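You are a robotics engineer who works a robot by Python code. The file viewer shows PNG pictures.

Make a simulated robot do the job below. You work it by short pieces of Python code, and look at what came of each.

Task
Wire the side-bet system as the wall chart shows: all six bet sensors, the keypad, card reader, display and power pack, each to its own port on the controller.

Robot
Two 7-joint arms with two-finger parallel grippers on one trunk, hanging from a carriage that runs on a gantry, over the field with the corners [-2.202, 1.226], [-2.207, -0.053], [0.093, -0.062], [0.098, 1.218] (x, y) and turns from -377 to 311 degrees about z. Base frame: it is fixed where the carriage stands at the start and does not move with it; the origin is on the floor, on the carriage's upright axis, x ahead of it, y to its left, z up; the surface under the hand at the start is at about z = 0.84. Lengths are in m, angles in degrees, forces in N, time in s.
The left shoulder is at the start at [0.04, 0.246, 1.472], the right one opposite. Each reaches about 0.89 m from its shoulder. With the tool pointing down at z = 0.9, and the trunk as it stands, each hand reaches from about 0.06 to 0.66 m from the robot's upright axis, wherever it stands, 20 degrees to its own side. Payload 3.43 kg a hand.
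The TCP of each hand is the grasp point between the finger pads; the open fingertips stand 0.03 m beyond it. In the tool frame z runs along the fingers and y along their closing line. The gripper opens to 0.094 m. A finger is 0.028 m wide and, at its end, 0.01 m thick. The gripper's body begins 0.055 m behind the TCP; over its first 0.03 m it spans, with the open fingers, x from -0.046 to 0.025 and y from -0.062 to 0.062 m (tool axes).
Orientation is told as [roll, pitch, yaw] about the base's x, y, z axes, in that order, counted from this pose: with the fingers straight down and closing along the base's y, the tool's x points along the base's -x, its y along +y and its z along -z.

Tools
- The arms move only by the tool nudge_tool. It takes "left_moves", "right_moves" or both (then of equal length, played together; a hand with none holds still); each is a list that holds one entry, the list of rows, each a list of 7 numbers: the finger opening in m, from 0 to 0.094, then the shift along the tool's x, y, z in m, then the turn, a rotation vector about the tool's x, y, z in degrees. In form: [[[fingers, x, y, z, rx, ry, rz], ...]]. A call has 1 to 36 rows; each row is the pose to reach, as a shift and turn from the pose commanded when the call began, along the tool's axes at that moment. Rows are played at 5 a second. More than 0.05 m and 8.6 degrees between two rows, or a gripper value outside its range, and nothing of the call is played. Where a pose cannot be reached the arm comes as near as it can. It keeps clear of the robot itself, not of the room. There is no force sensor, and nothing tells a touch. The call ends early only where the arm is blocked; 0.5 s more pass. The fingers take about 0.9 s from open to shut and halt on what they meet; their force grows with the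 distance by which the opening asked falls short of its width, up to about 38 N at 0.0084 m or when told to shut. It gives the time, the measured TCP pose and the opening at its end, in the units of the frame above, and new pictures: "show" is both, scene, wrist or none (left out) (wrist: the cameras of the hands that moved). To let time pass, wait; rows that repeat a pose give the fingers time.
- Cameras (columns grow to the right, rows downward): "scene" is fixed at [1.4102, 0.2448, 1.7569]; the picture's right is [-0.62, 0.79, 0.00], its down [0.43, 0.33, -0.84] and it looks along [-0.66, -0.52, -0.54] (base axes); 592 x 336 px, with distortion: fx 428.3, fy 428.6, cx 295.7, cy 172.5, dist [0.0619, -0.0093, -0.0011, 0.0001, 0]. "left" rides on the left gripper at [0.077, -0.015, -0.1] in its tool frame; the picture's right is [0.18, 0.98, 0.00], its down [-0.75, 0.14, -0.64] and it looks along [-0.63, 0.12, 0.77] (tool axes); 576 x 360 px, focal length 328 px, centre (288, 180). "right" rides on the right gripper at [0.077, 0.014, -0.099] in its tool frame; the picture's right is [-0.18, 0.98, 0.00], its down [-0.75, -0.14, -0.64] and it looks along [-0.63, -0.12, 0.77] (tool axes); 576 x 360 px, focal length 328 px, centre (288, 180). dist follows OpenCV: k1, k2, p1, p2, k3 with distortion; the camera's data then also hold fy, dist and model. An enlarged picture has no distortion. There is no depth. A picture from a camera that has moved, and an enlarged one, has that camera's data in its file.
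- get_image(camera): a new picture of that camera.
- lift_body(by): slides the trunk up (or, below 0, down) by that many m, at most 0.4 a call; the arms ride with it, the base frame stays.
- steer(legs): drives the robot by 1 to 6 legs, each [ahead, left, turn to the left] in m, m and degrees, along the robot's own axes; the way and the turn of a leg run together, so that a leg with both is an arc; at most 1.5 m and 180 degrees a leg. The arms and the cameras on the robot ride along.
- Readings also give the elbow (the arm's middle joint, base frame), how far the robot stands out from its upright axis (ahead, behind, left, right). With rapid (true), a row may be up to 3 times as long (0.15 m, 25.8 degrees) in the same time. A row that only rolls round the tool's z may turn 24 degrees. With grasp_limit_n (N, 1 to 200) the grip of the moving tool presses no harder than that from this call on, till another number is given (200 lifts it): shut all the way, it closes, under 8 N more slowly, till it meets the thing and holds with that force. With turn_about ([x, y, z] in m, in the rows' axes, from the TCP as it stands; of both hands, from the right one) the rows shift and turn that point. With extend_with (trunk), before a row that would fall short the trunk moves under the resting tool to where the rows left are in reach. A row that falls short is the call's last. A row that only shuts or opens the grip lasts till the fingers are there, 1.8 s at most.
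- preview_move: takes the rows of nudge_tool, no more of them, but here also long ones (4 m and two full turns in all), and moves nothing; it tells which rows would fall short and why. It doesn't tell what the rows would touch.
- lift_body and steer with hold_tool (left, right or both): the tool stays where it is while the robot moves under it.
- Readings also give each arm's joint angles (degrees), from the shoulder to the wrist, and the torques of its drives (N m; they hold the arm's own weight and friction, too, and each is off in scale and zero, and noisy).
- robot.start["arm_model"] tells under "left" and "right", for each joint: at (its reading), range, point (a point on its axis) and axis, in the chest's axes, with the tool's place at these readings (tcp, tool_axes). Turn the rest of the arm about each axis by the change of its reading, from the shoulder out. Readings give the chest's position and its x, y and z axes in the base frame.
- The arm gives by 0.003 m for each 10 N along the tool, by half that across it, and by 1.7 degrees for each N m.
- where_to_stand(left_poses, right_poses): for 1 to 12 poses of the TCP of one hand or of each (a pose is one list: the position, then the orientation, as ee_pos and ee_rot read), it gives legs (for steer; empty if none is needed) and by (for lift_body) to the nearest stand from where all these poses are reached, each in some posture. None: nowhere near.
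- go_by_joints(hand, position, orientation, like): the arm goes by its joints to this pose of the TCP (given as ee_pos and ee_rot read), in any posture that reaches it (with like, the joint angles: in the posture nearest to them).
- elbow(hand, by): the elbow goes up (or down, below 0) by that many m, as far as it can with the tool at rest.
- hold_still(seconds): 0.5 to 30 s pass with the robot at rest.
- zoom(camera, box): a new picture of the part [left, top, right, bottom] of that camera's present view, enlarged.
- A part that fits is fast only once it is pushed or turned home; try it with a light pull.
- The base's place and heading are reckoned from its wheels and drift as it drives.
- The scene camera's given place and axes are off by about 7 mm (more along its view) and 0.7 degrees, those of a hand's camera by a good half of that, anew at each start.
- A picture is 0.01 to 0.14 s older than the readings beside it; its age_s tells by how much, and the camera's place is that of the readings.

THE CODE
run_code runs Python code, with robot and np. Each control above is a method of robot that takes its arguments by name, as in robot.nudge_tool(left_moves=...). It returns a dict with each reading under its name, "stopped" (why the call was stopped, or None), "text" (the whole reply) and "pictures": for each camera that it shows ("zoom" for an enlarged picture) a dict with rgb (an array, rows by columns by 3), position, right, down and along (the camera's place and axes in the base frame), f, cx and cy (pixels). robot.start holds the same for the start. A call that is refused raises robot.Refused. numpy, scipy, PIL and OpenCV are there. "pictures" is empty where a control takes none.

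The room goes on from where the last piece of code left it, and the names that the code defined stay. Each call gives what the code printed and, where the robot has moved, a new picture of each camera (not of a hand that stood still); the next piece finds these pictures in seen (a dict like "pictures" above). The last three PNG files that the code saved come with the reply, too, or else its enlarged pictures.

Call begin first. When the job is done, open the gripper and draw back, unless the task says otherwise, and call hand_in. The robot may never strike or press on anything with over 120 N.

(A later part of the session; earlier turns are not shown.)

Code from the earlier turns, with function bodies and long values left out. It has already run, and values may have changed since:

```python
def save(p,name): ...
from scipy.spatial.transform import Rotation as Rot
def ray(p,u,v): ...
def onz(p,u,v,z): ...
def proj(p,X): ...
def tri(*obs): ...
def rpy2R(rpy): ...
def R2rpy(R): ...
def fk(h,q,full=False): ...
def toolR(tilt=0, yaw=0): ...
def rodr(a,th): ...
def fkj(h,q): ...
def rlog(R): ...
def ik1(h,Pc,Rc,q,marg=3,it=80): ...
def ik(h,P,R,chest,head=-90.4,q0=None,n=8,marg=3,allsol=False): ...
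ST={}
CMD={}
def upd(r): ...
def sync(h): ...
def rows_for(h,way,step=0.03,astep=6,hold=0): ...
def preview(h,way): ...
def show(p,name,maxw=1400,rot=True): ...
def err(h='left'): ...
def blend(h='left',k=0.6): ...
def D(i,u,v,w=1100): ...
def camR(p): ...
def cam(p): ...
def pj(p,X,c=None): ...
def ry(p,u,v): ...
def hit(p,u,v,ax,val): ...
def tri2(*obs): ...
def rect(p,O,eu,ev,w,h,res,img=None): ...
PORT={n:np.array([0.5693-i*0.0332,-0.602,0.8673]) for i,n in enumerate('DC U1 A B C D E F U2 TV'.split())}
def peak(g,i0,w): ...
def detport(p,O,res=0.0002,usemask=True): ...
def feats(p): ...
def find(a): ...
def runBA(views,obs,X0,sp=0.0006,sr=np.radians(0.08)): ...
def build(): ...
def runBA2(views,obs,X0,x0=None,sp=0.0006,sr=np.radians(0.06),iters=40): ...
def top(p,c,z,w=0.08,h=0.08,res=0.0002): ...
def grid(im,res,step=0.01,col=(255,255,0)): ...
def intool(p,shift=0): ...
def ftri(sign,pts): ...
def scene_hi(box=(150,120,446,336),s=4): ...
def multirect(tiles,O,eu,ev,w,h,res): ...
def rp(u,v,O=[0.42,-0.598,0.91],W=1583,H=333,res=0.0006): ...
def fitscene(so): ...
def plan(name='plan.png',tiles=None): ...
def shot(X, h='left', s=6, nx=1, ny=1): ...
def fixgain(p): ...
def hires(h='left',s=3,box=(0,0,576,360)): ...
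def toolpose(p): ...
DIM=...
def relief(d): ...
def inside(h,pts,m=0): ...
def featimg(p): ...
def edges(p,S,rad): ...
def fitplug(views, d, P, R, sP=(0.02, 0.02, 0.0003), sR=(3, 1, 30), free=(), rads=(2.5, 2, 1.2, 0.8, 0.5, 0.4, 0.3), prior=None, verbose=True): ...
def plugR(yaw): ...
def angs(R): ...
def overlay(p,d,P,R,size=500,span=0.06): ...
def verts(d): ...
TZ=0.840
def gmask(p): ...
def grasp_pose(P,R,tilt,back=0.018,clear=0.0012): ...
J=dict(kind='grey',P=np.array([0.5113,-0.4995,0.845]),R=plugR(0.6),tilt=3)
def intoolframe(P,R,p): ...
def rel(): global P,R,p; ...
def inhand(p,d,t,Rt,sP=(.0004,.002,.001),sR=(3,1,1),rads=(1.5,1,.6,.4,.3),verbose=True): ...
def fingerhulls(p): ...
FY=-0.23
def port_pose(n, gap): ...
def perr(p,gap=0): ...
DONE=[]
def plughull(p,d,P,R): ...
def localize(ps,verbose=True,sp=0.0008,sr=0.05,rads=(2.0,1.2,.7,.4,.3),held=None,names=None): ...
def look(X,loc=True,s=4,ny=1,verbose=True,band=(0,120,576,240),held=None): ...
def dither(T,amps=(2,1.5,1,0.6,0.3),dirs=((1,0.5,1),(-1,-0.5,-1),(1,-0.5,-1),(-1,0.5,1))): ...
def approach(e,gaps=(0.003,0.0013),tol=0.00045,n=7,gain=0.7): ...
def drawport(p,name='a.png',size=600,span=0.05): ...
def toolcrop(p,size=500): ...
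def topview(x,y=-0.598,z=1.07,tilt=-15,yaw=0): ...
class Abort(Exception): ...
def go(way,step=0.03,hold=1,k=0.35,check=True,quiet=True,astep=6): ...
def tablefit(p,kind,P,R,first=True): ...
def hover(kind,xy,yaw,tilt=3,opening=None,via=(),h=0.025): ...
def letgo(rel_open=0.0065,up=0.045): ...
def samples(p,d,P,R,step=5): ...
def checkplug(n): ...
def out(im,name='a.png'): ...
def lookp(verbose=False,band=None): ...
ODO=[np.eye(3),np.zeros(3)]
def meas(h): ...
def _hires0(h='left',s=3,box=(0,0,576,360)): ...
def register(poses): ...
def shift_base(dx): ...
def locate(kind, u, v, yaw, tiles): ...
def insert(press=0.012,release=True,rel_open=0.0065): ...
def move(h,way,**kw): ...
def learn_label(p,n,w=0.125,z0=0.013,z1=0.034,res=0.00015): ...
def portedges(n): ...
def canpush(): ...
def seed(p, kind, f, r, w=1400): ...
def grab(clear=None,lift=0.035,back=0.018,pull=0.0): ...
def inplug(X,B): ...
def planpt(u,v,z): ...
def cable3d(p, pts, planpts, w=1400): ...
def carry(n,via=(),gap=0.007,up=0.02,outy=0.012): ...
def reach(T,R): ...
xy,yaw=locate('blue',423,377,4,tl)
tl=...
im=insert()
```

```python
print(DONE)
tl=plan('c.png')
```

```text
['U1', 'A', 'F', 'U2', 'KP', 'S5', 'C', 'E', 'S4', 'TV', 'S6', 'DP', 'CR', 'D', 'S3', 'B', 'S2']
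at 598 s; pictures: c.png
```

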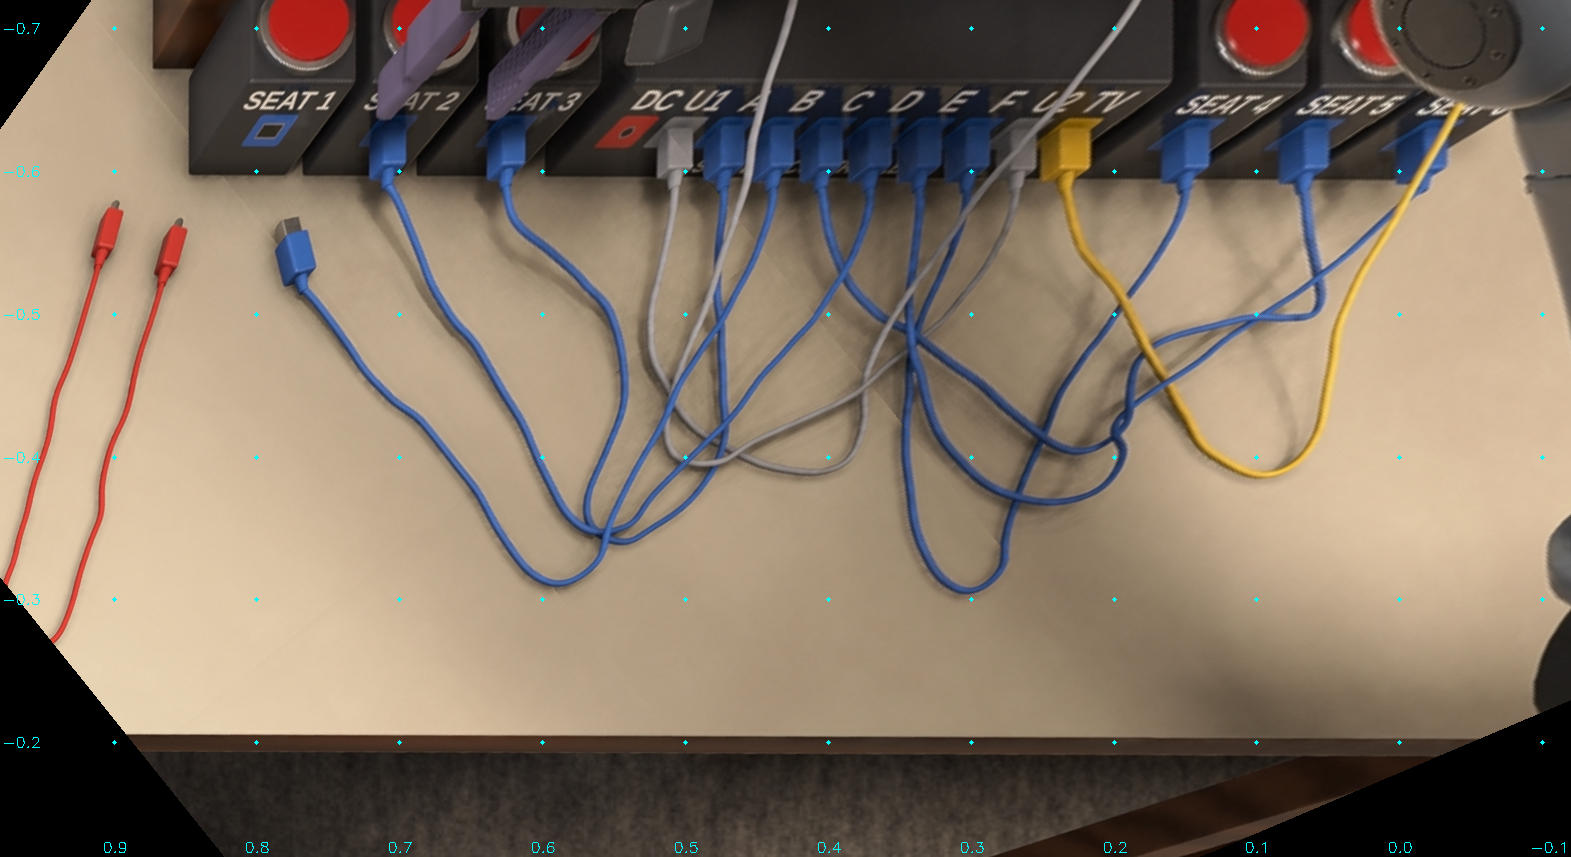

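```python
print(PORT); print(DIM)
xy,yaw=locate('blue',294,255,10,tl)
d=DIM['blue']
for tilt in [10,14,16,18,20,22,25]:
    G,Rg=grasp_pose(np.r_[xy,TZ+d['H']/2],plugR(yaw),tilt)
    G2,Rg2=grasp_pose(PORT['S1'],plugR(FY),tilt)
    print(tilt,reach(G,Rg),'|',reach(G+[0,0,0.06],Rg),'|',reach(G2+[0,-0.015,0],Rg2),'|',reach(G2+[0,0.0,0.045],Rg2))
```

```text
{'DC': array([ 0.56964373, -0.59856102,  0.87504439]), 'U1': array([ 0.53658634, -0.59845389,  0.87501501]), 'A': array([ 0.50360727, -0.59832526,  0.87505499]), 'B': array([ 0.47059201, -0.59817642,  0.87504045]), 'C': array([ 0.43750197, -0.59814438,  0.87494058]), 'D': array([ 0.40444892, -0.59787083,  0.87505855]), 'E': array([ 0.37145523, -0.59776282,  0.87502904]), 'F': array([ 0.33843207, -0.5976242 ,  0.87502047]), 'U2': array([ 0.30538276, -0.59760873,  0.87484759]), 'TV': array([ 0.27238248, -0.59737135,  0.87494926]), 'S1': array([ 0.81140829, -0.59947329,  0.87524561]), 'S2': array([ 0.73131095, -0.59915013,  0.87523802]), 'S3': array([ 0.65115073, -0.5987305 ,  0.87526513]), 'S4': array([ 0.19070372, -0.59726909,  0.87470609]), 'S5': array([ 0.1106, -0.597 ,  0.8746]), 'S6': array([ 0.0304, -0.5967,  0.8746]), 'PP': array([ 0.75091804, -0.6792396 ,  0.96037085]), 'KP': array([ 0.54073438, -0.67837529,  0.96020807]), 'CR': array([ 0.32058597, -0.6775252 ,  0.96012193]), 'DP': array([ 0.09021146, -0.6767    ,  0.96015948])}
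{'blue': {'W': 0.0157, 'L': 0.0278, 'H': 0.014, 'r': 0.002, 'w': 0.0117, 'l': 0.0125, 'h': 0.0082, 'c': 0.0012, 'cl': 0.0015}, 'grey': {'W': 0.0169, 'L': 0.0279, 'H': 0.0102, 'r': 0.002, 'w': 0.0119, 'l': 0.009, 'h': 0.0045, 'c': 0.0012, 'cl': 0.0016}, 'red': {'W': 0.0118, 'L': 0.0278, 'H': 0.0119, 'r': 0.002, 'w': 0.0054, 'l': 0.0093, 'h': 0.0054, 'c': 0.0011, 'cl': 0.0015, 'round': 1}, 'yellow': {'W': np.float64(0.02064333694108736), 'L': np.float64(0.027628477944706874), 'H': np.float64(0.01175427135227632), 'r': 0.002, 'w': np.float64(0.014064092373170606), 'l': np.float64(0.009123374390551185), 'h': 0.0045, 'c': 0.0012, 'cl': 0.0016}}
located [ 0.7778 -0.5534  0.847 ] -> [ 0.778  -0.5505  0.847 ] 14.1 0.29
10 ok | ok | (row 3: joint 1 at its end (1 is at the shoulder); short by 0.027 m and 1.0 | ok
14 ok | ok | (row 3: joint 1 at its end (1 is at the shoulder); short by 0.015 m and 1.0 | ok
16 ok | ok | (row 3: joint 1 at its end (1 is at the shoulder); short by 0.008 m and 1.0 | ok
18 ok | ok | ok | ok
20 ok | ok | ok | ok
22 ok | ok | ok | ok
25 ok | ok | ok | ok
at 598 s; pictures: scene
```

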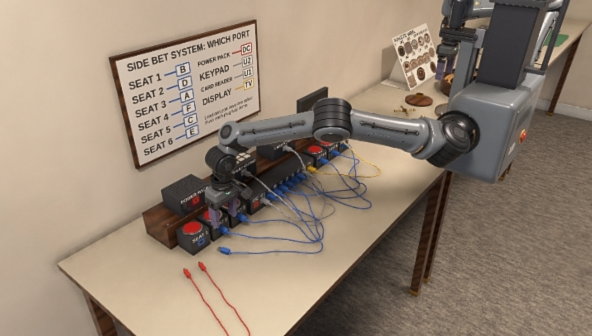

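```python
P0,R0=CMD['left'];print(P0)
G2,Rg2=grasp_pose(PORT['S1'],plugR(FY),18);G2[2]+=0.028
for dy in [0,-0.012,-0.02,-0.03]:print(dy,reach(G2+[0,dy,0],Rg2))
out(hover('blue',[0.778,-0.553],12,tilt=18,via=[([0.745,-0.55,0.965],None,0.04)]));print(J['q'],J['P'],angs(J['R']))
```

```text
[ 0.73094528 -0.57672919  0.94830005]
0 ok
-0.012 ok
-0.02 ok
-0.03 ok
plug [ 0.7774 -0.5503  0.847 ] [-0.6 -0.5 14. ] q 0.91 in tool [-6.4 -1.8 57.9]
0.9142857142857143 [ 0.77739589 -0.55029001  0.84700437] [-0.58968452 -0.54184574 14.03607909]
at 601 s; pictures: scene, left, a.png
```

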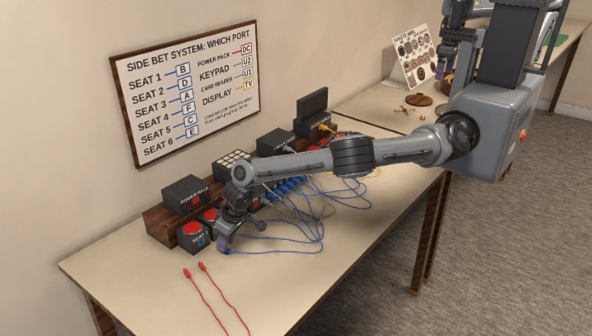

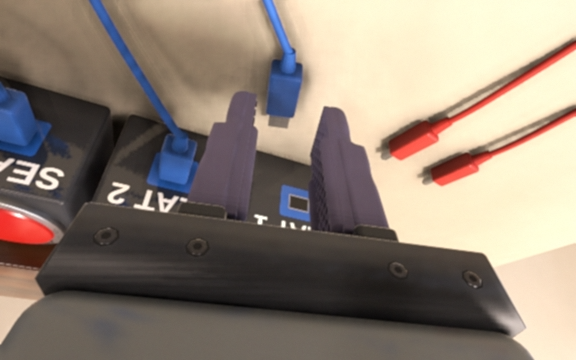

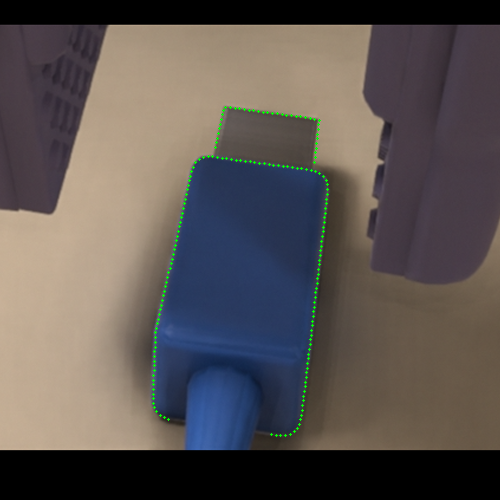

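```python
out(grab(clear=0.0008,back=0.017,lift=0.035))
```

```text
plug [ 0.7768 -0.5507  0.8472] [-0.6 -0.4 14.2] q 0.89 in tool [-11.8   0.2  47.8]
plug [ 0.7772 -0.5505  0.8469] [-0.9 -0.1 14.3] q 0.84 in tool [-16.7   0.5  32.6]
opening 0.0149
in hand [-17.16   0.19  32.77] was [-16.72   0.    32.6 ] pitch change -0.4 dtilt -0.22
at 605 s; pictures: scene, left, a.png
```

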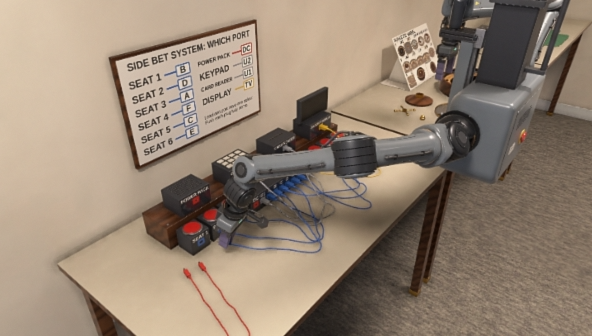

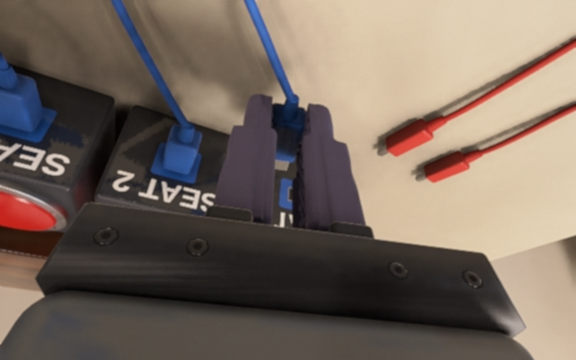

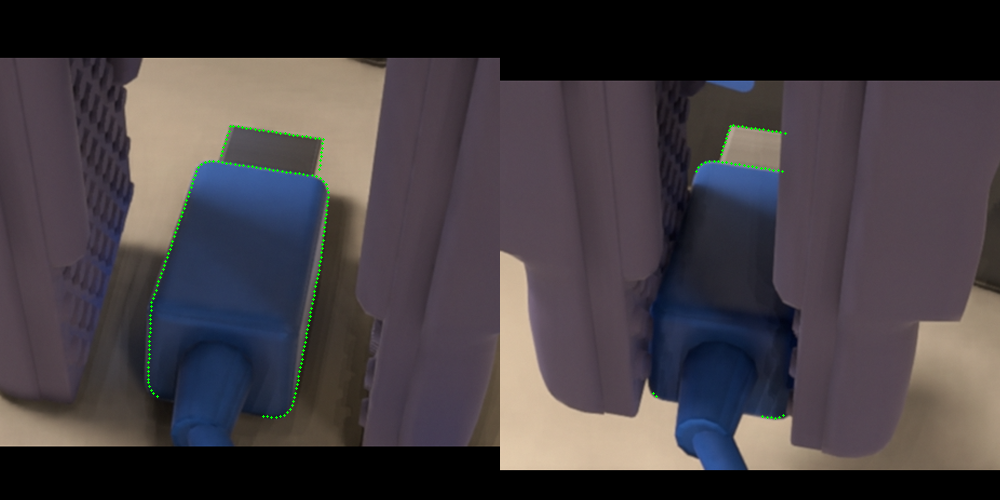

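```python
out(carry('S1',up=0.006));print(canpush())
```

```text
tip (x,gap,z) [0.12 6.76 1.66] act-cmd [ 0.1 -0.   1.3] rot [-0.1 -0.   0.1] n 198 tq [-4.57, 0.89, -0.37]
True
at 608 s; pictures: scene, left, a.png
```

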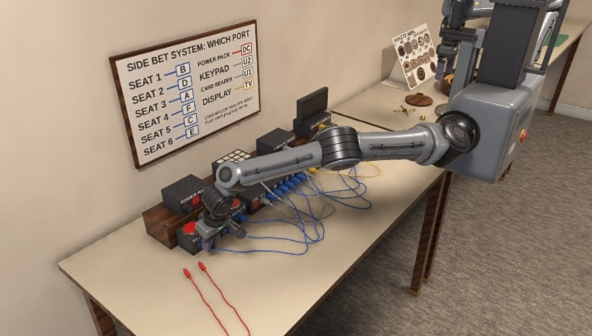

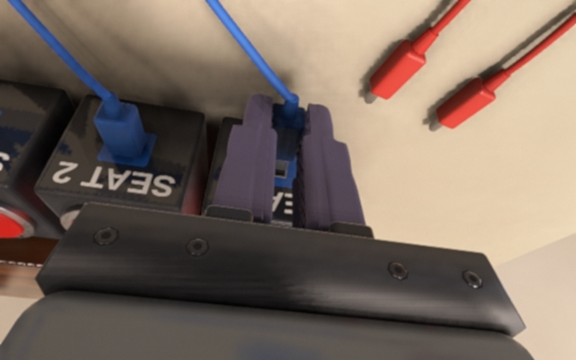

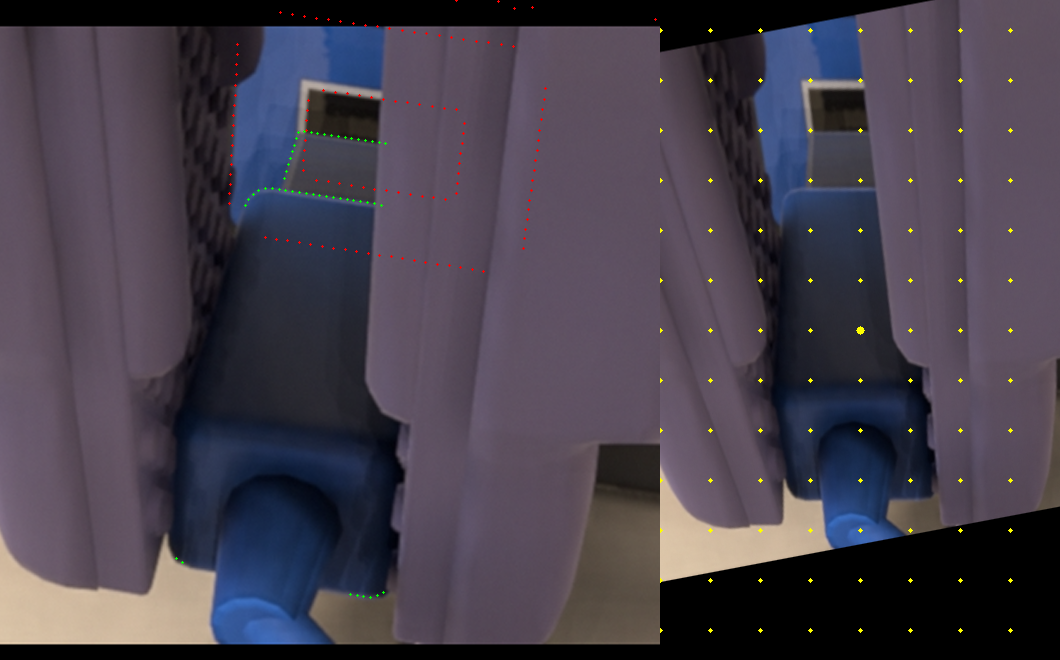

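```python
im=insert(); out(np.hstack([im,checkplug('S1')]))
```

```text
tip (x,gap,z) [-0.31  3.63  0.29] act-cmd [-0.3  0.6  1.5] rot [-0.1  0.   0.1] n 183 tq [-4.48, 0.84, -0.42]
tip (x,gap,z) [-0.6   2.23 -1.02] act-cmd [-0.7  1.1  0.3] rot [-0.1  0.   0.1] n 188 tq [-4.63, 0.87, -0.36]
tip (x,gap,z) [ 0.11  1.54 -1.06] act-cmd [-0.3  0.7 -0.1] rot [-0.2  0.   0.1] n 181 tq [-4.5, 0.85, -0.43]
tip (x,gap,z) [0.93 0.74 0.07] act-cmd [0.4 0.1 0.6] rot [-0.1 -0.   0.2] n 184 tq [-4.5, 0.86, -0.35]
tip (x,gap,z) [ 0.29 -1.89  0.45] act-cmd [-0.1  2.2  1.1] rot [0.1 0.  0.2] n 173 tq [-5.41, 1.31, -0.26]
tip (x,gap,z) [ 0.18 -6.2   0.46] act-cmd [-0.   2.4  1.1] rot [0.  0.2 0.1] n 168 tq [-5.27, 1.67, -0.89]
tip (x,gap,z) [  0.33 -12.13   0.38] act-cmd [0.  5.8 1.2] rot [0.3 0.1 0.2] n 153 tq [-5.21, 2.59, -0.87]
tip (x,gap,z) [  0.39 -12.29   0.33] act-cmd [ 0.3 12.4  1.6] rot [1.  0.3 0.2] n 154 tq [-6.5, 4.87, -2.19]
tip (x,gap,z) [  0.47 -12.33   0.21] act-cmd [ 0.4 16.2  1.7] rot [1.3 0.5 0.2] n 157 tq [-5.98, 6.2, -2.92]
S1 body front minus port mm [ 0.01 -0.9   0.08] angles [ 0.2 -0.7 -1.7] inl 0.59 nloc 285
at 624 s; pictures: scene, left, a.png
```

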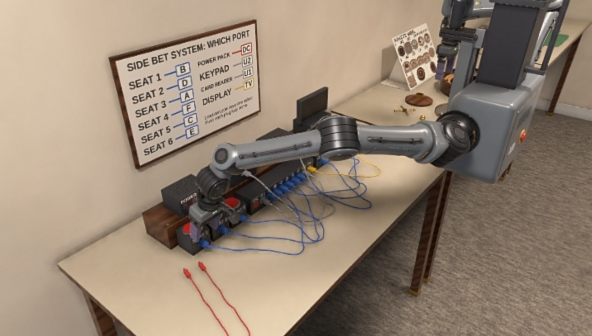

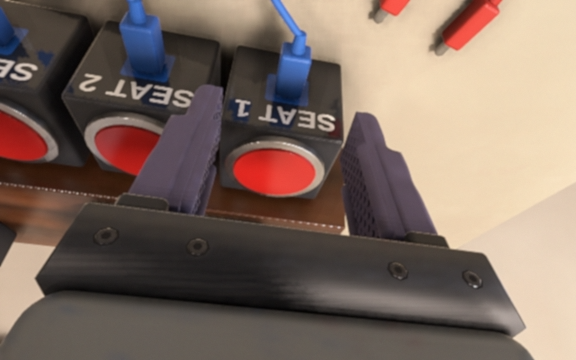

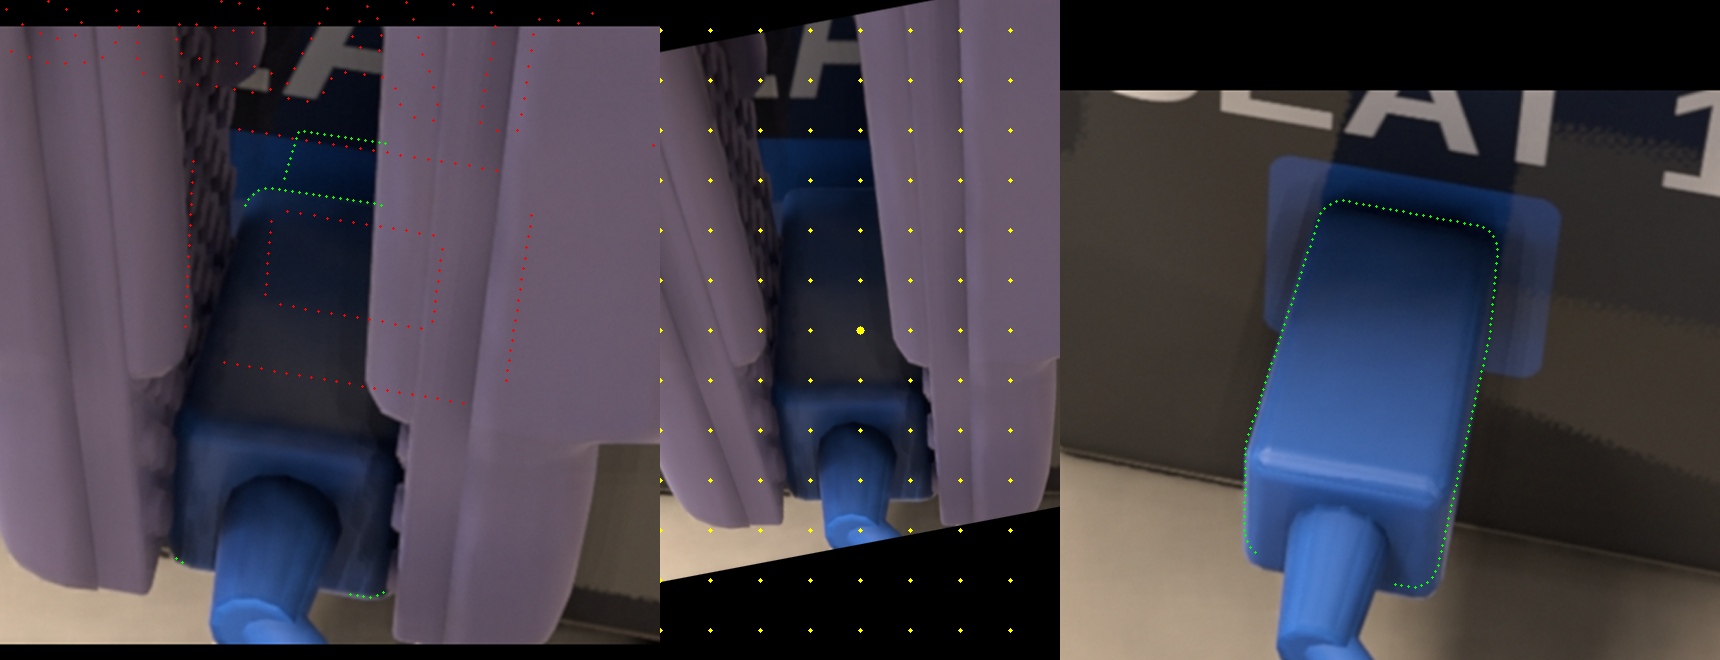

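```python
go([([0.80,-0.53,0.98],toolR(18,0),0.06),([0.80,-0.40,1.04],toolR(5,-35),0.06)],hold=2)
p=hires(s=2,box=(0,0,576,300));out(p['rgb'],'b.png')
def toolRR(tilt,yaw,roll):
    # roll>0 leans the wrist toward -x (about the plug axis)
    return Rot.from_euler('z',yaw,degrees=True).as_matrix()@Rot.from_euler('y',-roll,degrees=True).as_matrix()@toolR(tilt,0)
print(ST['left_joint angles'] if 'left_joint angles' in ST else list(ST.keys()))
for name,xy in [('r1',(0.857,-0.5555)),('r2',(0.902,-0.569))]:
  for roll in [0,10,20,30]:
    s=''
    for tilt in [15,20,25,30]:
        Rg=toolRR(tilt,-15,roll);tip=np.r_[np.array(xy)-plugR(-15)[:2,1]*0.018,TZ+0.007]
        r=reach(tip-Rg[:,2]*0.03,Rg);s+=' | %d %s'%(tilt,r if r=='ok' else r[r.find('short by'):][:16])
    print(name,roll,s)
```

```text
[-7.7, 124.4, -22.8, 77.9, -61.0, 42.9, 49.7]
r1 0  | 15 short by 0.007 m | 20 ok | 25 ok | 30 ok
r1 10  | 15 ok | 20 ok | 25 ok | 30 ok
r1 20  | 15 ok | 20 ok | 25 ok | 30 ok
r1 30  | 15 ok | 20 ok | 25 ok | 30 ok
r2 0  | 15 short by 0.006 m | 20 short by 0.048 m | 25 short by 0.045 m | 30 short by 0.042 m
r2 10  | 15 short by 0.021 m | 20 short by 0.015 m | 25 short by 0.012 m | 30 short by 0.011 m
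r2 20  | 15 ok | 20 ok | 25 ok | 30 ok
r2 30  | 15 ok | 20 ok | 25 ok | 30 ok
at 626 s; pictures: scene, left, b.png
```

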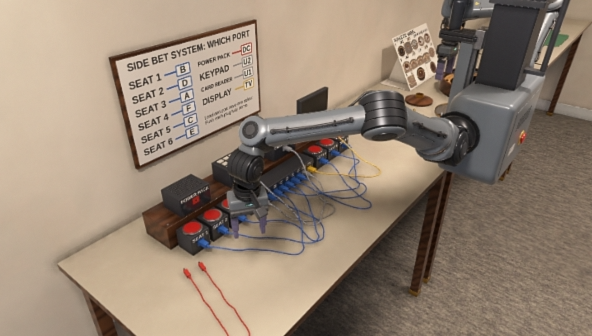

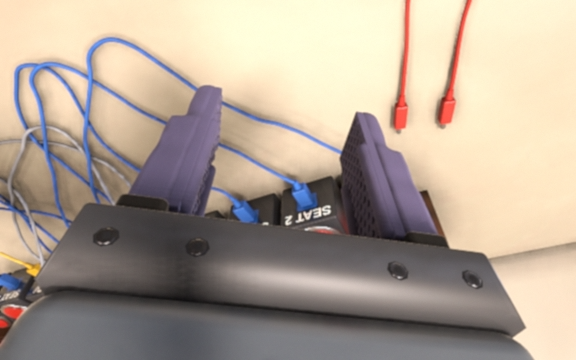

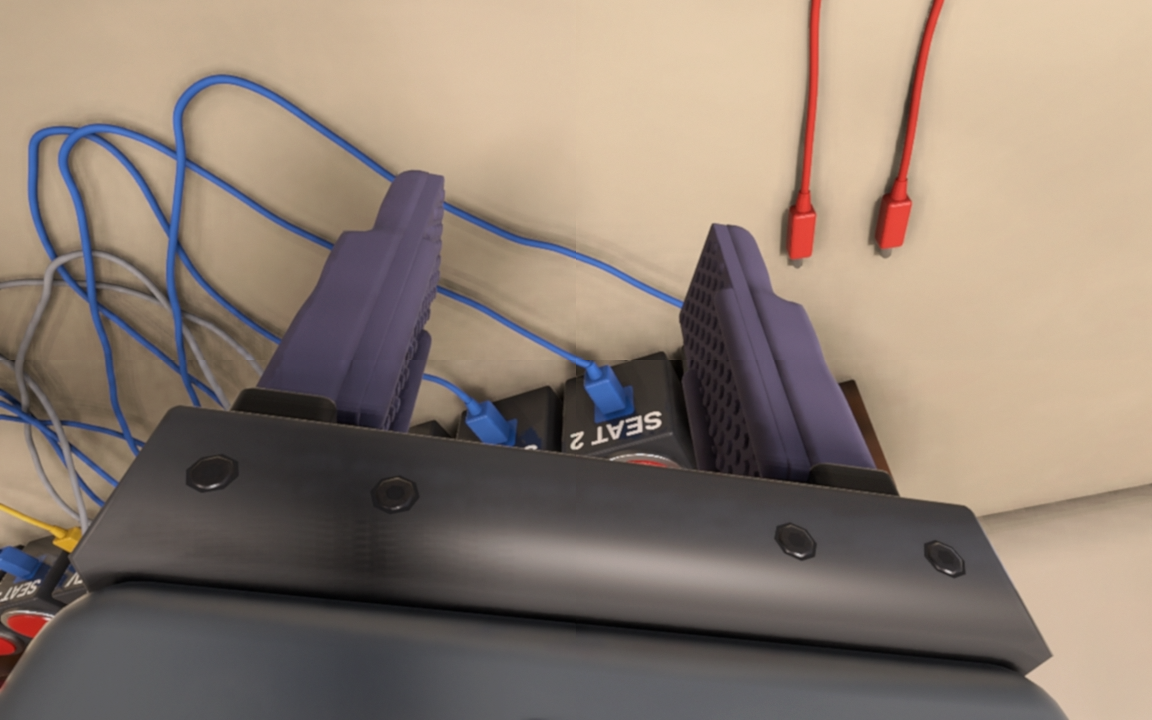

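```python
out(hover('red',[0.857,-0.5555],-15,tilt=20,via=[([0.83,-0.48,0.98],toolR(15,-20),0.03)]));print(J['q'],J['P'],angs(J['R']),ST['left_joint angles'])
```

```text
plug [ 0.8562 -0.5557  0.8457] [ -0.    0.2 -15.5] q 0.90 in tool [-9.3  0.2 59.8]
0.8984375 [ 0.85624139 -0.55570576  0.84566349] [ -0.03155739   0.24628814 -15.46707127] [-65.7, 116.3, 14.8, 42.7, -27.9, 51.1, 81.8]
at 629 s; pictures: scene, left, a.png
```

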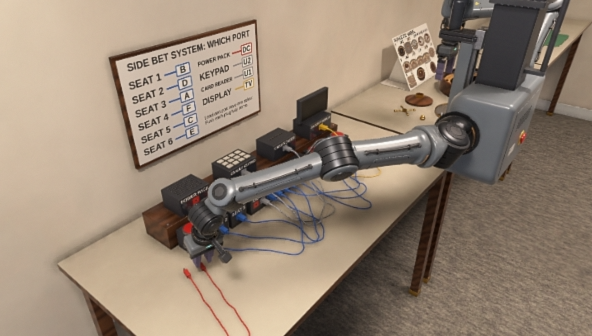

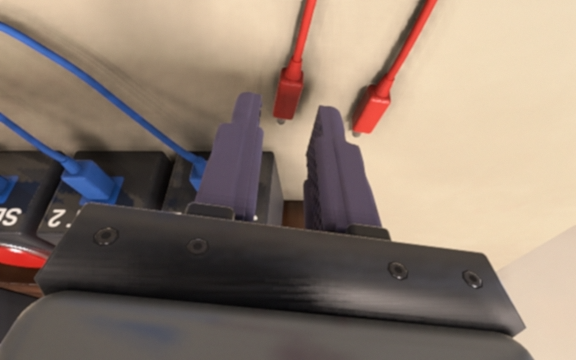

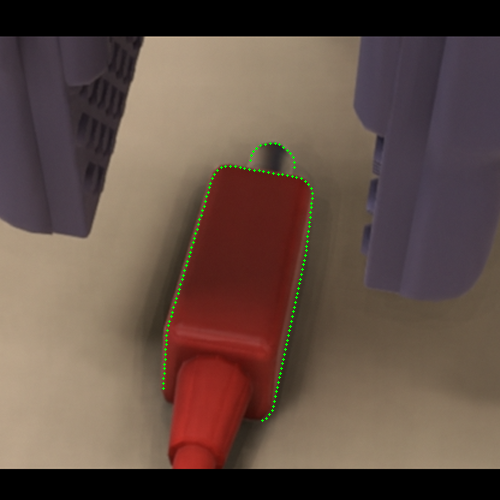

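```python
out(grab(clear=0.0004,back=0.0165,lift=0.04,pull=0.01));print(ST['left_joint angles'])
```

```text
plug [ 0.8573 -0.5561  0.8456] [ -0.1   0.3 -15.3] q 0.83 in tool [-11.1   0.9  51. ]
plug [ 0.8558 -0.5558  0.8457] [ -0.1   0.2 -15.4] q 0.87 in tool [-9.8  0.1 51.2]
left hand would fall short: row 4, 5, 6 (row 4: joint 1 at its end (1 is at the shoulder); short by 0.004 m and 0.0 degrees; another posture of the arm reaches the last pose; with extend_with the robot looks for a place from which the rows are in reach)
Traceback (most recent call last):
  File "code103", line 1, in <module>
    out(grab(clear=0.0004,back=0.0165,lift=0.04,pull=0.01));print(ST['left_joint angles'])
        ~~~~^^^^^^^^^^^^^^^^^^^^^^^^^^^^^^^^^^^^^^^^^^^^^^
  File "code72", line 10, in grab
    go([(np.r_[CMD['left'][0][:2]+0.4*e[:2],G[2]],Rg,None,0.003)],hold=2,k=0.1)
    ~~^^^^^^^^^^^^^^^^^^^^^^^^^^^^^^^^^^^^^^^^^^^^^^^^^^^^^^^^^^^^^^^^^^^^^^^^^
  File "code44", line 7, in go
    if 'every row is in reach' not in t: print(t);raise Abort('reach')
                                                  ^^^^^^^^^^^^^^^^^^^^
Abort: reach
at 630 s; pictures: scene, left, 2000_zoom.png, 2002_zoom.png
```

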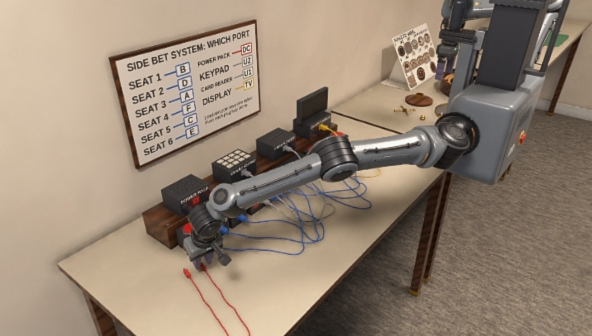

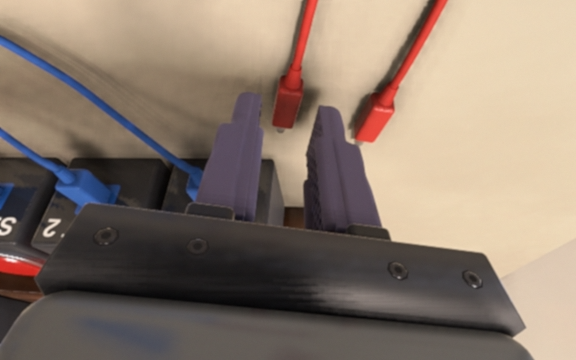

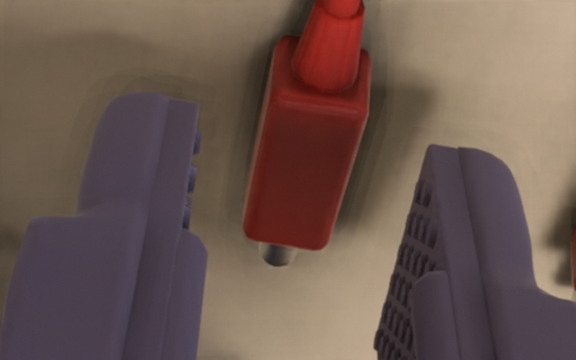

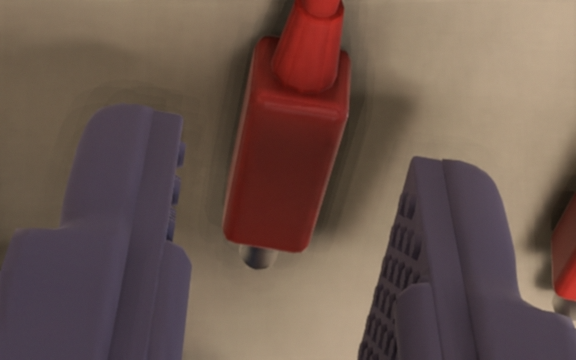

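```python
print(ST['text'])
am=robot.start['arm_model']['left'];print(am)
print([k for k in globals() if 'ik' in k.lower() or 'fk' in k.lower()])
```

```text
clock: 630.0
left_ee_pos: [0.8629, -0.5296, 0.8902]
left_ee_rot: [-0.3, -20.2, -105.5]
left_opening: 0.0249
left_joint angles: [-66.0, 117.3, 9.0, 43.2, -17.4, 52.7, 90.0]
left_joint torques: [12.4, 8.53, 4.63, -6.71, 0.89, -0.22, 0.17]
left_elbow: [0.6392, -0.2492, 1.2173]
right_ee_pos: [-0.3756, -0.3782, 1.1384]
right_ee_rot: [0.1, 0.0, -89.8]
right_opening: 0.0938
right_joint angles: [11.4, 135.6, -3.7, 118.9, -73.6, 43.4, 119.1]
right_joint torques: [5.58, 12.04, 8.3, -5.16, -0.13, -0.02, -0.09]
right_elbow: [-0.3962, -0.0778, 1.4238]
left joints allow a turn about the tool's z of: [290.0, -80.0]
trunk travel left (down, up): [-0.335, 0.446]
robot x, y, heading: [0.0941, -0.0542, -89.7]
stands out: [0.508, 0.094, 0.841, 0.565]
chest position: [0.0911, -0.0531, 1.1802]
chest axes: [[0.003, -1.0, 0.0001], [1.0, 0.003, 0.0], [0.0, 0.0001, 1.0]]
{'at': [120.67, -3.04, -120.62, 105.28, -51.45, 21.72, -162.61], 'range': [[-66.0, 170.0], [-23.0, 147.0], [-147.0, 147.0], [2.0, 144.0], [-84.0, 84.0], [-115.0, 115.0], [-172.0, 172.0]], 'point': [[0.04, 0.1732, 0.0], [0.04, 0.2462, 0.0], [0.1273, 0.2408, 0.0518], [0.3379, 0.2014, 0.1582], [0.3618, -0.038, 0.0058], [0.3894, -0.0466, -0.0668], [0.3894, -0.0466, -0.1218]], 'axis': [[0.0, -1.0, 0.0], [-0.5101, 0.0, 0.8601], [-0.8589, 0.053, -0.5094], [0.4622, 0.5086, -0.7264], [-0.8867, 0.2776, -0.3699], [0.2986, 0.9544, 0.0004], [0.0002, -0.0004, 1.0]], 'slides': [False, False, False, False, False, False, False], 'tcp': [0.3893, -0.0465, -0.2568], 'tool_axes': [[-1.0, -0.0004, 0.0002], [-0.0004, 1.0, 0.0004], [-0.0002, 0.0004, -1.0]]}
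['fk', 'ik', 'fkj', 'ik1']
at 630 s; pictures: none, as the robot has not moved
```

```python
q0=np.array(ST['left_joint angles']);base=np.array([0.0911,-0.0531])
def toChest(P,R,head,cz,b=base):
    Pb=ODO[0].T@(P-ODO[1]);Rb=ODO[0].T@R
    Rc=Rot.from_euler('z',head,degrees=True).as_matrix();return Rc.T@(Pb-np.r_[b,cz]),Rc.T@Rb
def redpose(xy,yaw,tilt,roll=0,z=0.006):
    Rg=toolRR(tilt,yaw,roll);tip=np.r_[np.array(xy)-plugR(yaw)[:2,1]*0.017,TZ+z];return tip-Rg[:,2]*0.03,Rg
def pppose(tilt):
    Rg=toolR(tilt,0);return PORT['PP']+[0,0.017-0.014,0]-Rg[:,2]*0.03,Rg
for head in [-80,-90,-100,-110]:
  for cz in [1.18,1.13,1.08,1.03]:
    s='%d %.2f'%(head,cz)
    for nm,(P,R) in [('r1t10',redpose((0.856,-0.556),-15,10)),('r1t18',redpose((0.856,-0.556),-15,18)),('r2t18',redpose((0.902,-0.569),-18,18)),('r2t25',redpose((0.902,-0.569),-18,25)),('pp10',pppose(10)),('pp16',pppose(16))]:
        e,q,pts=ik1('left',*toChest(P,R,head,cz),q0,marg=1);s+=' | %s %.0f J1 %.0f J4 %.0f'%(nm,e,q[0],q[3])
    print(s)
print(robot.start['text'][-900:])
```

```text
-80 1.18 | r1t10 60 J1 -65 J4 52 | r1t18 46 J1 -65 J4 53 | r2t18 87 J1 -65 J4 49 | r2t25 74 J1 -65 J4 51 | pp10 51 J1 -65 J4 45 | pp16 31 J1 -65 J4 45
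-80 1.13 | r1t10 37 J1 -65 J4 46 | r1t18 24 J1 -65 J4 46 | r2t18 64 J1 -65 J4 44 | r2t25 54 J1 -65 J4 45 | pp10 54 J1 -65 J4 39 | pp16 33 J1 -65 J4 39
-80 1.08 | r1t10 19 J1 -65 J4 40 | r1t18 4 J1 -65 J4 39 | r2t18 48 J1 -65 J4 37 | r2t25 41 J1 -65 J4 38 | pp10 104 J1 -55 J4 49 | pp16 43 J1 -65 J4 32
-80 1.03 | r1t10 6 J1 -65 J4 32 | r1t18 0 J1 -65 J4 32 | r2t18 40 J1 -65 J4 31 | r2t25 36 J1 -65 J4 31 | pp10 116 J1 -49 J4 51 | pp16 87 J1 -51 J4 48
-90 1.18 | r1t10 19 J1 -65 J4 46 | r1t18 4 J1 -65 J4 47 | r2t18 51 J1 -65 J4 43 | r2t25 45 J1 -65 J4 43 | pp10 3 J1 -65 J4 39 | pp16 0 J1 -64 J4 41
-90 1.13 | r1t10 0 J1 -65 J4 40 | r1t18 0 J1 -59 J4 45 | r2t18 31 J1 -65 J4 37 | r2t25 30 J1 -65 J4 37 | pp10 0 J1 -65 J4 31 | pp16 0 J1 -59 J4 39
-90 1.08 | r1t10 0 J1 -59 J4 40 | r1t18 0 J1 -50 J4 46 | r2t18 21 J1 -65 J4 30 | r2t25 15 J1 -65 J4 30 | pp10 0 J1 -65 J4 24 | pp16 0 J1 -57 J4 35
-90 1.03 | r1t10 0 J1 -54 J4 38 | r1t18 0 J1 -45 J4 45 | r2t18 13 J1 -65 J4 23 | r2t25 5 J1 -65 J4 23 | pp10 0 J1 -63 J4 20 | pp16 0 J1 -58 J4 27
-100 1.18 | r1t10 0 J1 -56 J4 44 | r1t18 0 J1 -43 J4 47 | r2t18 23 J1 -65 J4 35 | r2t25 21 J1 -65 J4 34 | pp10 0 J1 -55 J4 44 | pp16 0 J1 -46 J4 52
-100 1.13 | r1t10 0 J1 -44 J4 45 | r1t18 0 J1 -29 J4 49 | r2t18 5 J1 -65 J4 27 | r2t25 2 J1 -65 J4 27 | pp10 0 J1 -51 J4 41 | pp16 0 J1 -41 J4 50
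-100 1.08 | r1t10 0 J1 -37 J4 45 | r1t18 0 J1 -22 J4 49 | r2t18 0 J1 -64 J4 21 | r2t25 0 J1 -53 J4 26 | pp10 0 J1 -49 J4 37 | pp16 0 J1 -39 J4 47
-100 1.03 | r1t10 0 J1 -33 J4 44 | r1t18 0 J1 -20 J4 48 | r2t18 0 J1 -56 J4 19 | r2t25 0 J1 -44 J4 25 | pp10 0 J1 -50 J4 30 | pp16 0 J1 -40 J4 41
-110 1.18 | r1t10 0 J1 -12 J4 41 | r1t18 0 J1 24 J4 49 | r2t18 6 J1 -65 J4 24 | r2t25 1 J1 22 J4 10 | pp10 0 J1 -33 J4 49 | pp16 0 J1 -16 J4 56
-110 1.13 | r1t10 0 J1 -5 J4 43 | r1t18 0 J1 23 J4 49 | r2t18 0 J1 -35 J4 23 | r2t25 0 J1 -11 J4 22 | pp10 0 J1 -30 J4 47 | pp16 0 J1 -15 J4 54
-110 1.08 | r1t10 0 J1 -5 J4 44 | r1t18 0 J1 18 J4 49 | r2t18 0 J1 -28 J4 21 | r2t25 0 J1 -6 J4 23 | pp10 0 J1 -31 J4 43 | pp16 0 J1 -17 J4 50
-110 1.03 | r1t10 0 J1 -7 J4 43 | r1t18 0 J1 12 J4 47 | r2t18 0 J1 -26 J4 18 | r2t25 0 J1 -9 J4 21 | pp10 0 J1 -33 J4 37 | pp16 0 J1 -20 J4 45
clock: 0.0
left_ee_pos: [0.3904, -0.0459, 1.2146]
left_ee_rot: [0.0, 0.0, 0.0]
left_opening: 0.094
left_joint angles: [120.7, -3.0, -120.6, 105.3, -51.5, 21.7, -162.6]
left_joint torques: [15.58, 3.61, 7.72, -3.35, 0.23, -0.23, 0.14]
left_elbow: [0.3385, 0.2003, 1.6285]
right_ee_pos: [0.3863, -0.4682, 1.1454]
right_ee_rot: [-0.1, 0.0, 0.0]
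right_opening: 0.0938
right_joint angles: [-40.1, 114.0, 13.5, 111.1, -56.7, 7.1, 124.5]
right_joint torques: [10.23, 11.23, 9.67, -1.63, -0.11, -0.05, -0.13]
right_elbow: [0.1573, -0.5566, 1.5608]
trunk travel left (down, up): [-0.625, 0.156]
robot x, y, heading: [0.0033, 0.0005, 0.0]
stands out: [0.439, 0.094, 0.312, 0.633]
chest position: [0.0002, 0.0002, 1.4717]
chest axes: [[1.0, 0.0, 0.0], [0.0, 1.0, 0.0], [0.0, 0.0, 1.0]]
at 630 s; pictures: none, as the robot has not moved
```

```python
z=robot.zoom(camera='scene',box=[340,40,580,230]);out(z['pictures']['zoom']['rgb'],'b.png')
```

```text
at 630 s; pictures: b.png
```

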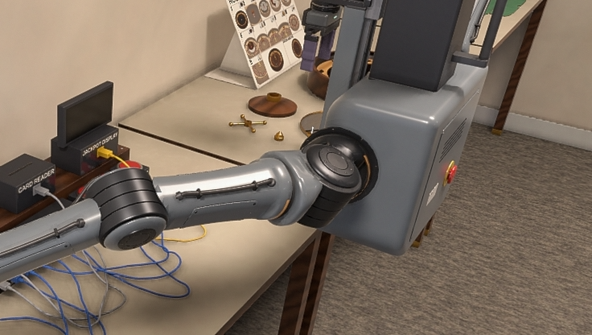

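```python
s=robot.get_image(camera='scene')['pictures']['scene']
def ray(p,u,v):
    d=np.array(p['along'])+np.array(p['right'])*(u-p['cx'])/p['f']+np.array(p['down'])*(v-p['cy'])/p['f'];return np.array(p['position']),d
for uv in [(492,183),(500,108),(455,168),(520,140)]:
    C,d=ray(s,*uv)
    print(uv,[ (C+d*(x-C[0])/d[0]).round(3) for x in (0.2,0.26)])
r=robot.get_image(camera='right')['pictures']['right'];out(r['rgb'],'b.png')
z=robot.zoom(camera='scene',box=[350,0,592,137]);out(z['pictures']['zoom']['rgb'],'c.png')
```

```text
(492, 183) [array([0.2  , 0.048, 1.03 ]), array([0.26 , 0.058, 1.066])]
(500, 108) [array([0.2  , 0.013, 1.266]), array([0.26 , 0.025, 1.29 ])]
(455, 168) [array([ 0.2  , -0.068,  1.038]), array([ 0.26 , -0.052,  1.074])]
(520, 140) [array([0.2  , 0.086, 1.189]), array([0.26 , 0.094, 1.218])]
at 630 s; pictures: b.png, c.png
```

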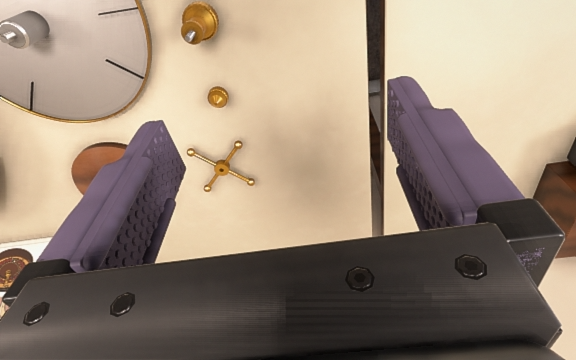

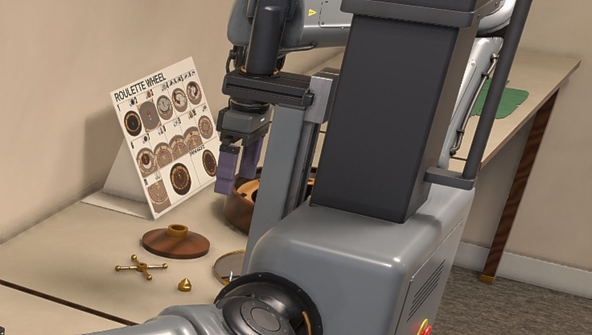

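```python
P,R=CMD['left']
go([(P+[-0.005,0.01,0.04],None,None,0.012),([0.78,-0.50,0.99],toolR(12,0),0.06)],hold=1)
r=upd(robot.steer(legs=[[0,0,-20]],hold_tool='left'));print(r['stopped'],r['robot x, y, heading'],r['left_joint angles'])
r=upd(robot.lift_body(by=-0.04,hold_tool='left'));print(r['text'])
sync('left');sync('right')
```

```text
None [0.0899, -0.0515, -109.8] [29.9, 124.1, -66.2, 82.1, -48.3, 33.8, 91.1]
clock: 637.0
left_ee_pos: [0.7813, -0.5008, 0.99]
left_ee_rot: [-0.2, -12.0, -90.2]
left_opening: 0.0596
left_joint angles: [27.2, 127.1, -62.0, 81.1, -51.3, 37.6, 90.1]
left_joint torques: [-0.22, 17.62, 7.39, -4.89, 0.67, -0.33, 0.21]
left_elbow: [0.6024, -0.207, 1.3089]
right_ee_pos: [-0.4595, -0.1978, 1.0977]
right_ee_rot: [0.0, 0.0, -110.0]
right_opening: 0.0938
right_joint angles: [11.3, 135.5, -3.9, 119.0, -73.4, 43.1, 119.3]
right_joint torques: [5.87, 11.48, 7.74, -5.13, -0.05, -0.16, -0.01]
right_elbow: [-0.3725, 0.0892, 1.3818]
trunk travel left (down, up): [-0.294, 0.487]
robot x, y, heading: [0.0899, -0.0515, -109.7]
stands out: [0.377, 0.113, 0.85, 0.565]
chest position: [0.0909, -0.0534, 1.1411]
chest axes: [[-0.3412, -0.94, 0.0], [0.94, -0.3412, 0.0], [0.0, 0.0, 1.0]]
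at 637 s; pictures: scene, right, left
```

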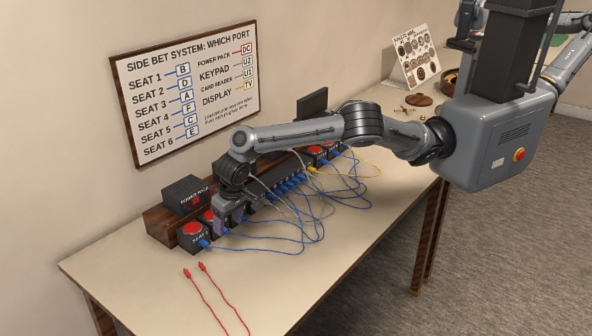

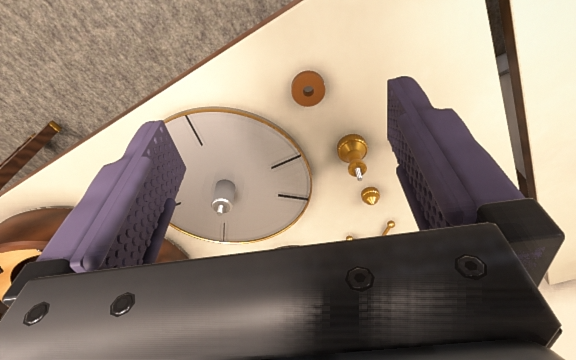

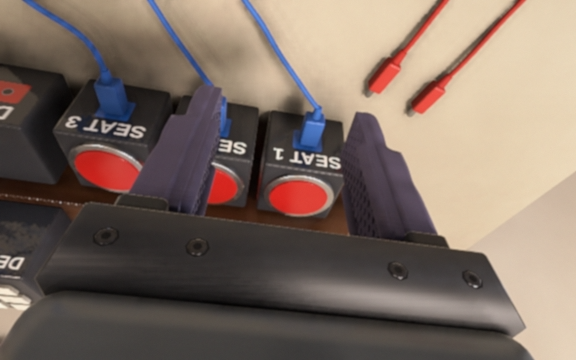

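```python
p=register([(np.array([0.73,-0.51,0.975]),toolR(10,0))]);out(show(p,'b.png') if False else p['rgb'],'b.png')
print(ST['left_joint angles'])
for tilt in [4,8,12,16,20]:
    Rg=toolR(tilt,0)
    print(tilt,'r1',reach(*redpose((0.856,-0.556),-15,tilt,z=0.003))[-45:],'| r2',reach(*redpose((0.902,-0.569),-18,tilt,z=0.003))[-45:],'| DC',reach(PORT['DC']-Rg[:,2]*0.03,Rg),'| PP',reach(PORT['PP']+[0,-0.01,0]-Rg[:,2]*0.03,Rg))
```

```text
loc [('DC', 163), ('S1', 103), ('S2', 229), ('S3', 91), ('U1', 61)] inl 0.94 [0.17 0.59 0.83] [ 0.03  0.   -0.03] sd [0.17 0.24 0.25]
yaw [-0.03] shift [0.2 0.6 0.8]
[28.4, 127.4, -58.5, 90.6, -53.8, 31.4, 96.5]
4 r1 ok | r2 is at the shoulder); short by 0.007 m and 1.0 | DC ok | PP ok
8 r1 ok | r2 short by 0.004 m and 0.0 degrees; the last po | DC ok | PP ok
12 r1 ok | r2 ok | DC ok | PP ok
16 r1 ok | r2 ok | DC ok | PP ok
20 r1 ok | r2 ok | DC ok | PP ok
at 638 s; pictures: scene, left, b.png
```

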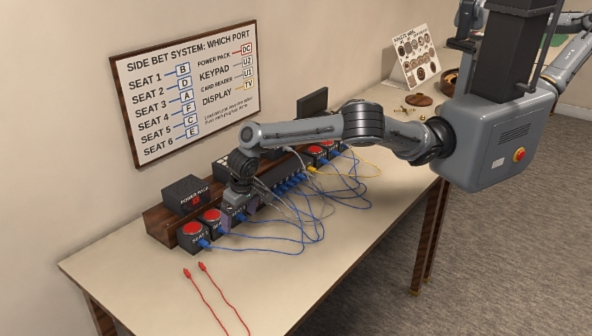

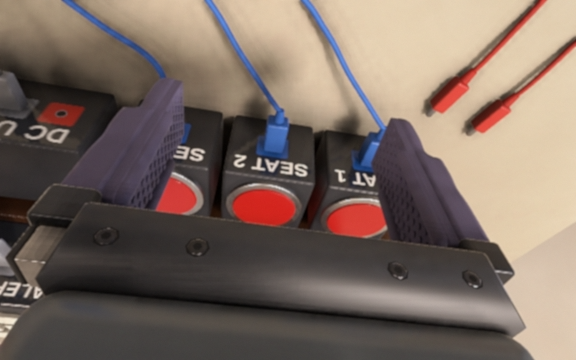

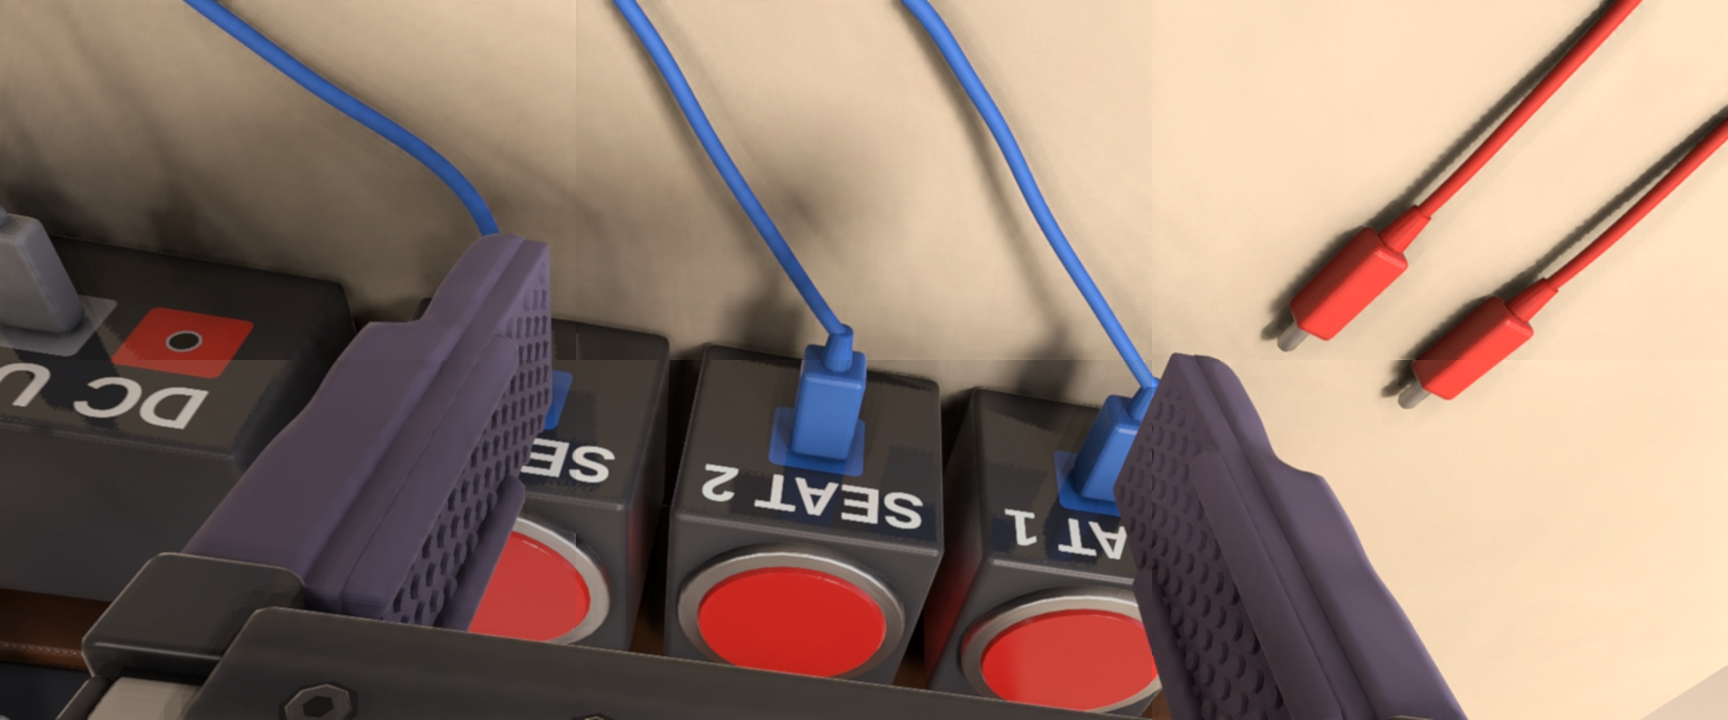

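```python
out(hover('red',[0.856,-0.556],-15.4,tilt=15,via=[([0.82,-0.51,0.97],toolR(15,-8),0.03)]));print(J['q'],J['P'],angs(J['R']),ST['left_joint angles'])
```

```text
plug [ 0.8567 -0.557   0.8461] [  0.2  -0.  -15.7] q 0.89 in tool [-10.6   2.4  59.9]
0.8880597014925373 [ 0.85669684 -0.55701296  0.84610431] [  0.15508048  -0.0104757  -15.67696487] [12.4, 107.5, -62.4, 49.7, -39.6, 51.0, 70.0]
at 640 s; pictures: scene, left, a.png
```

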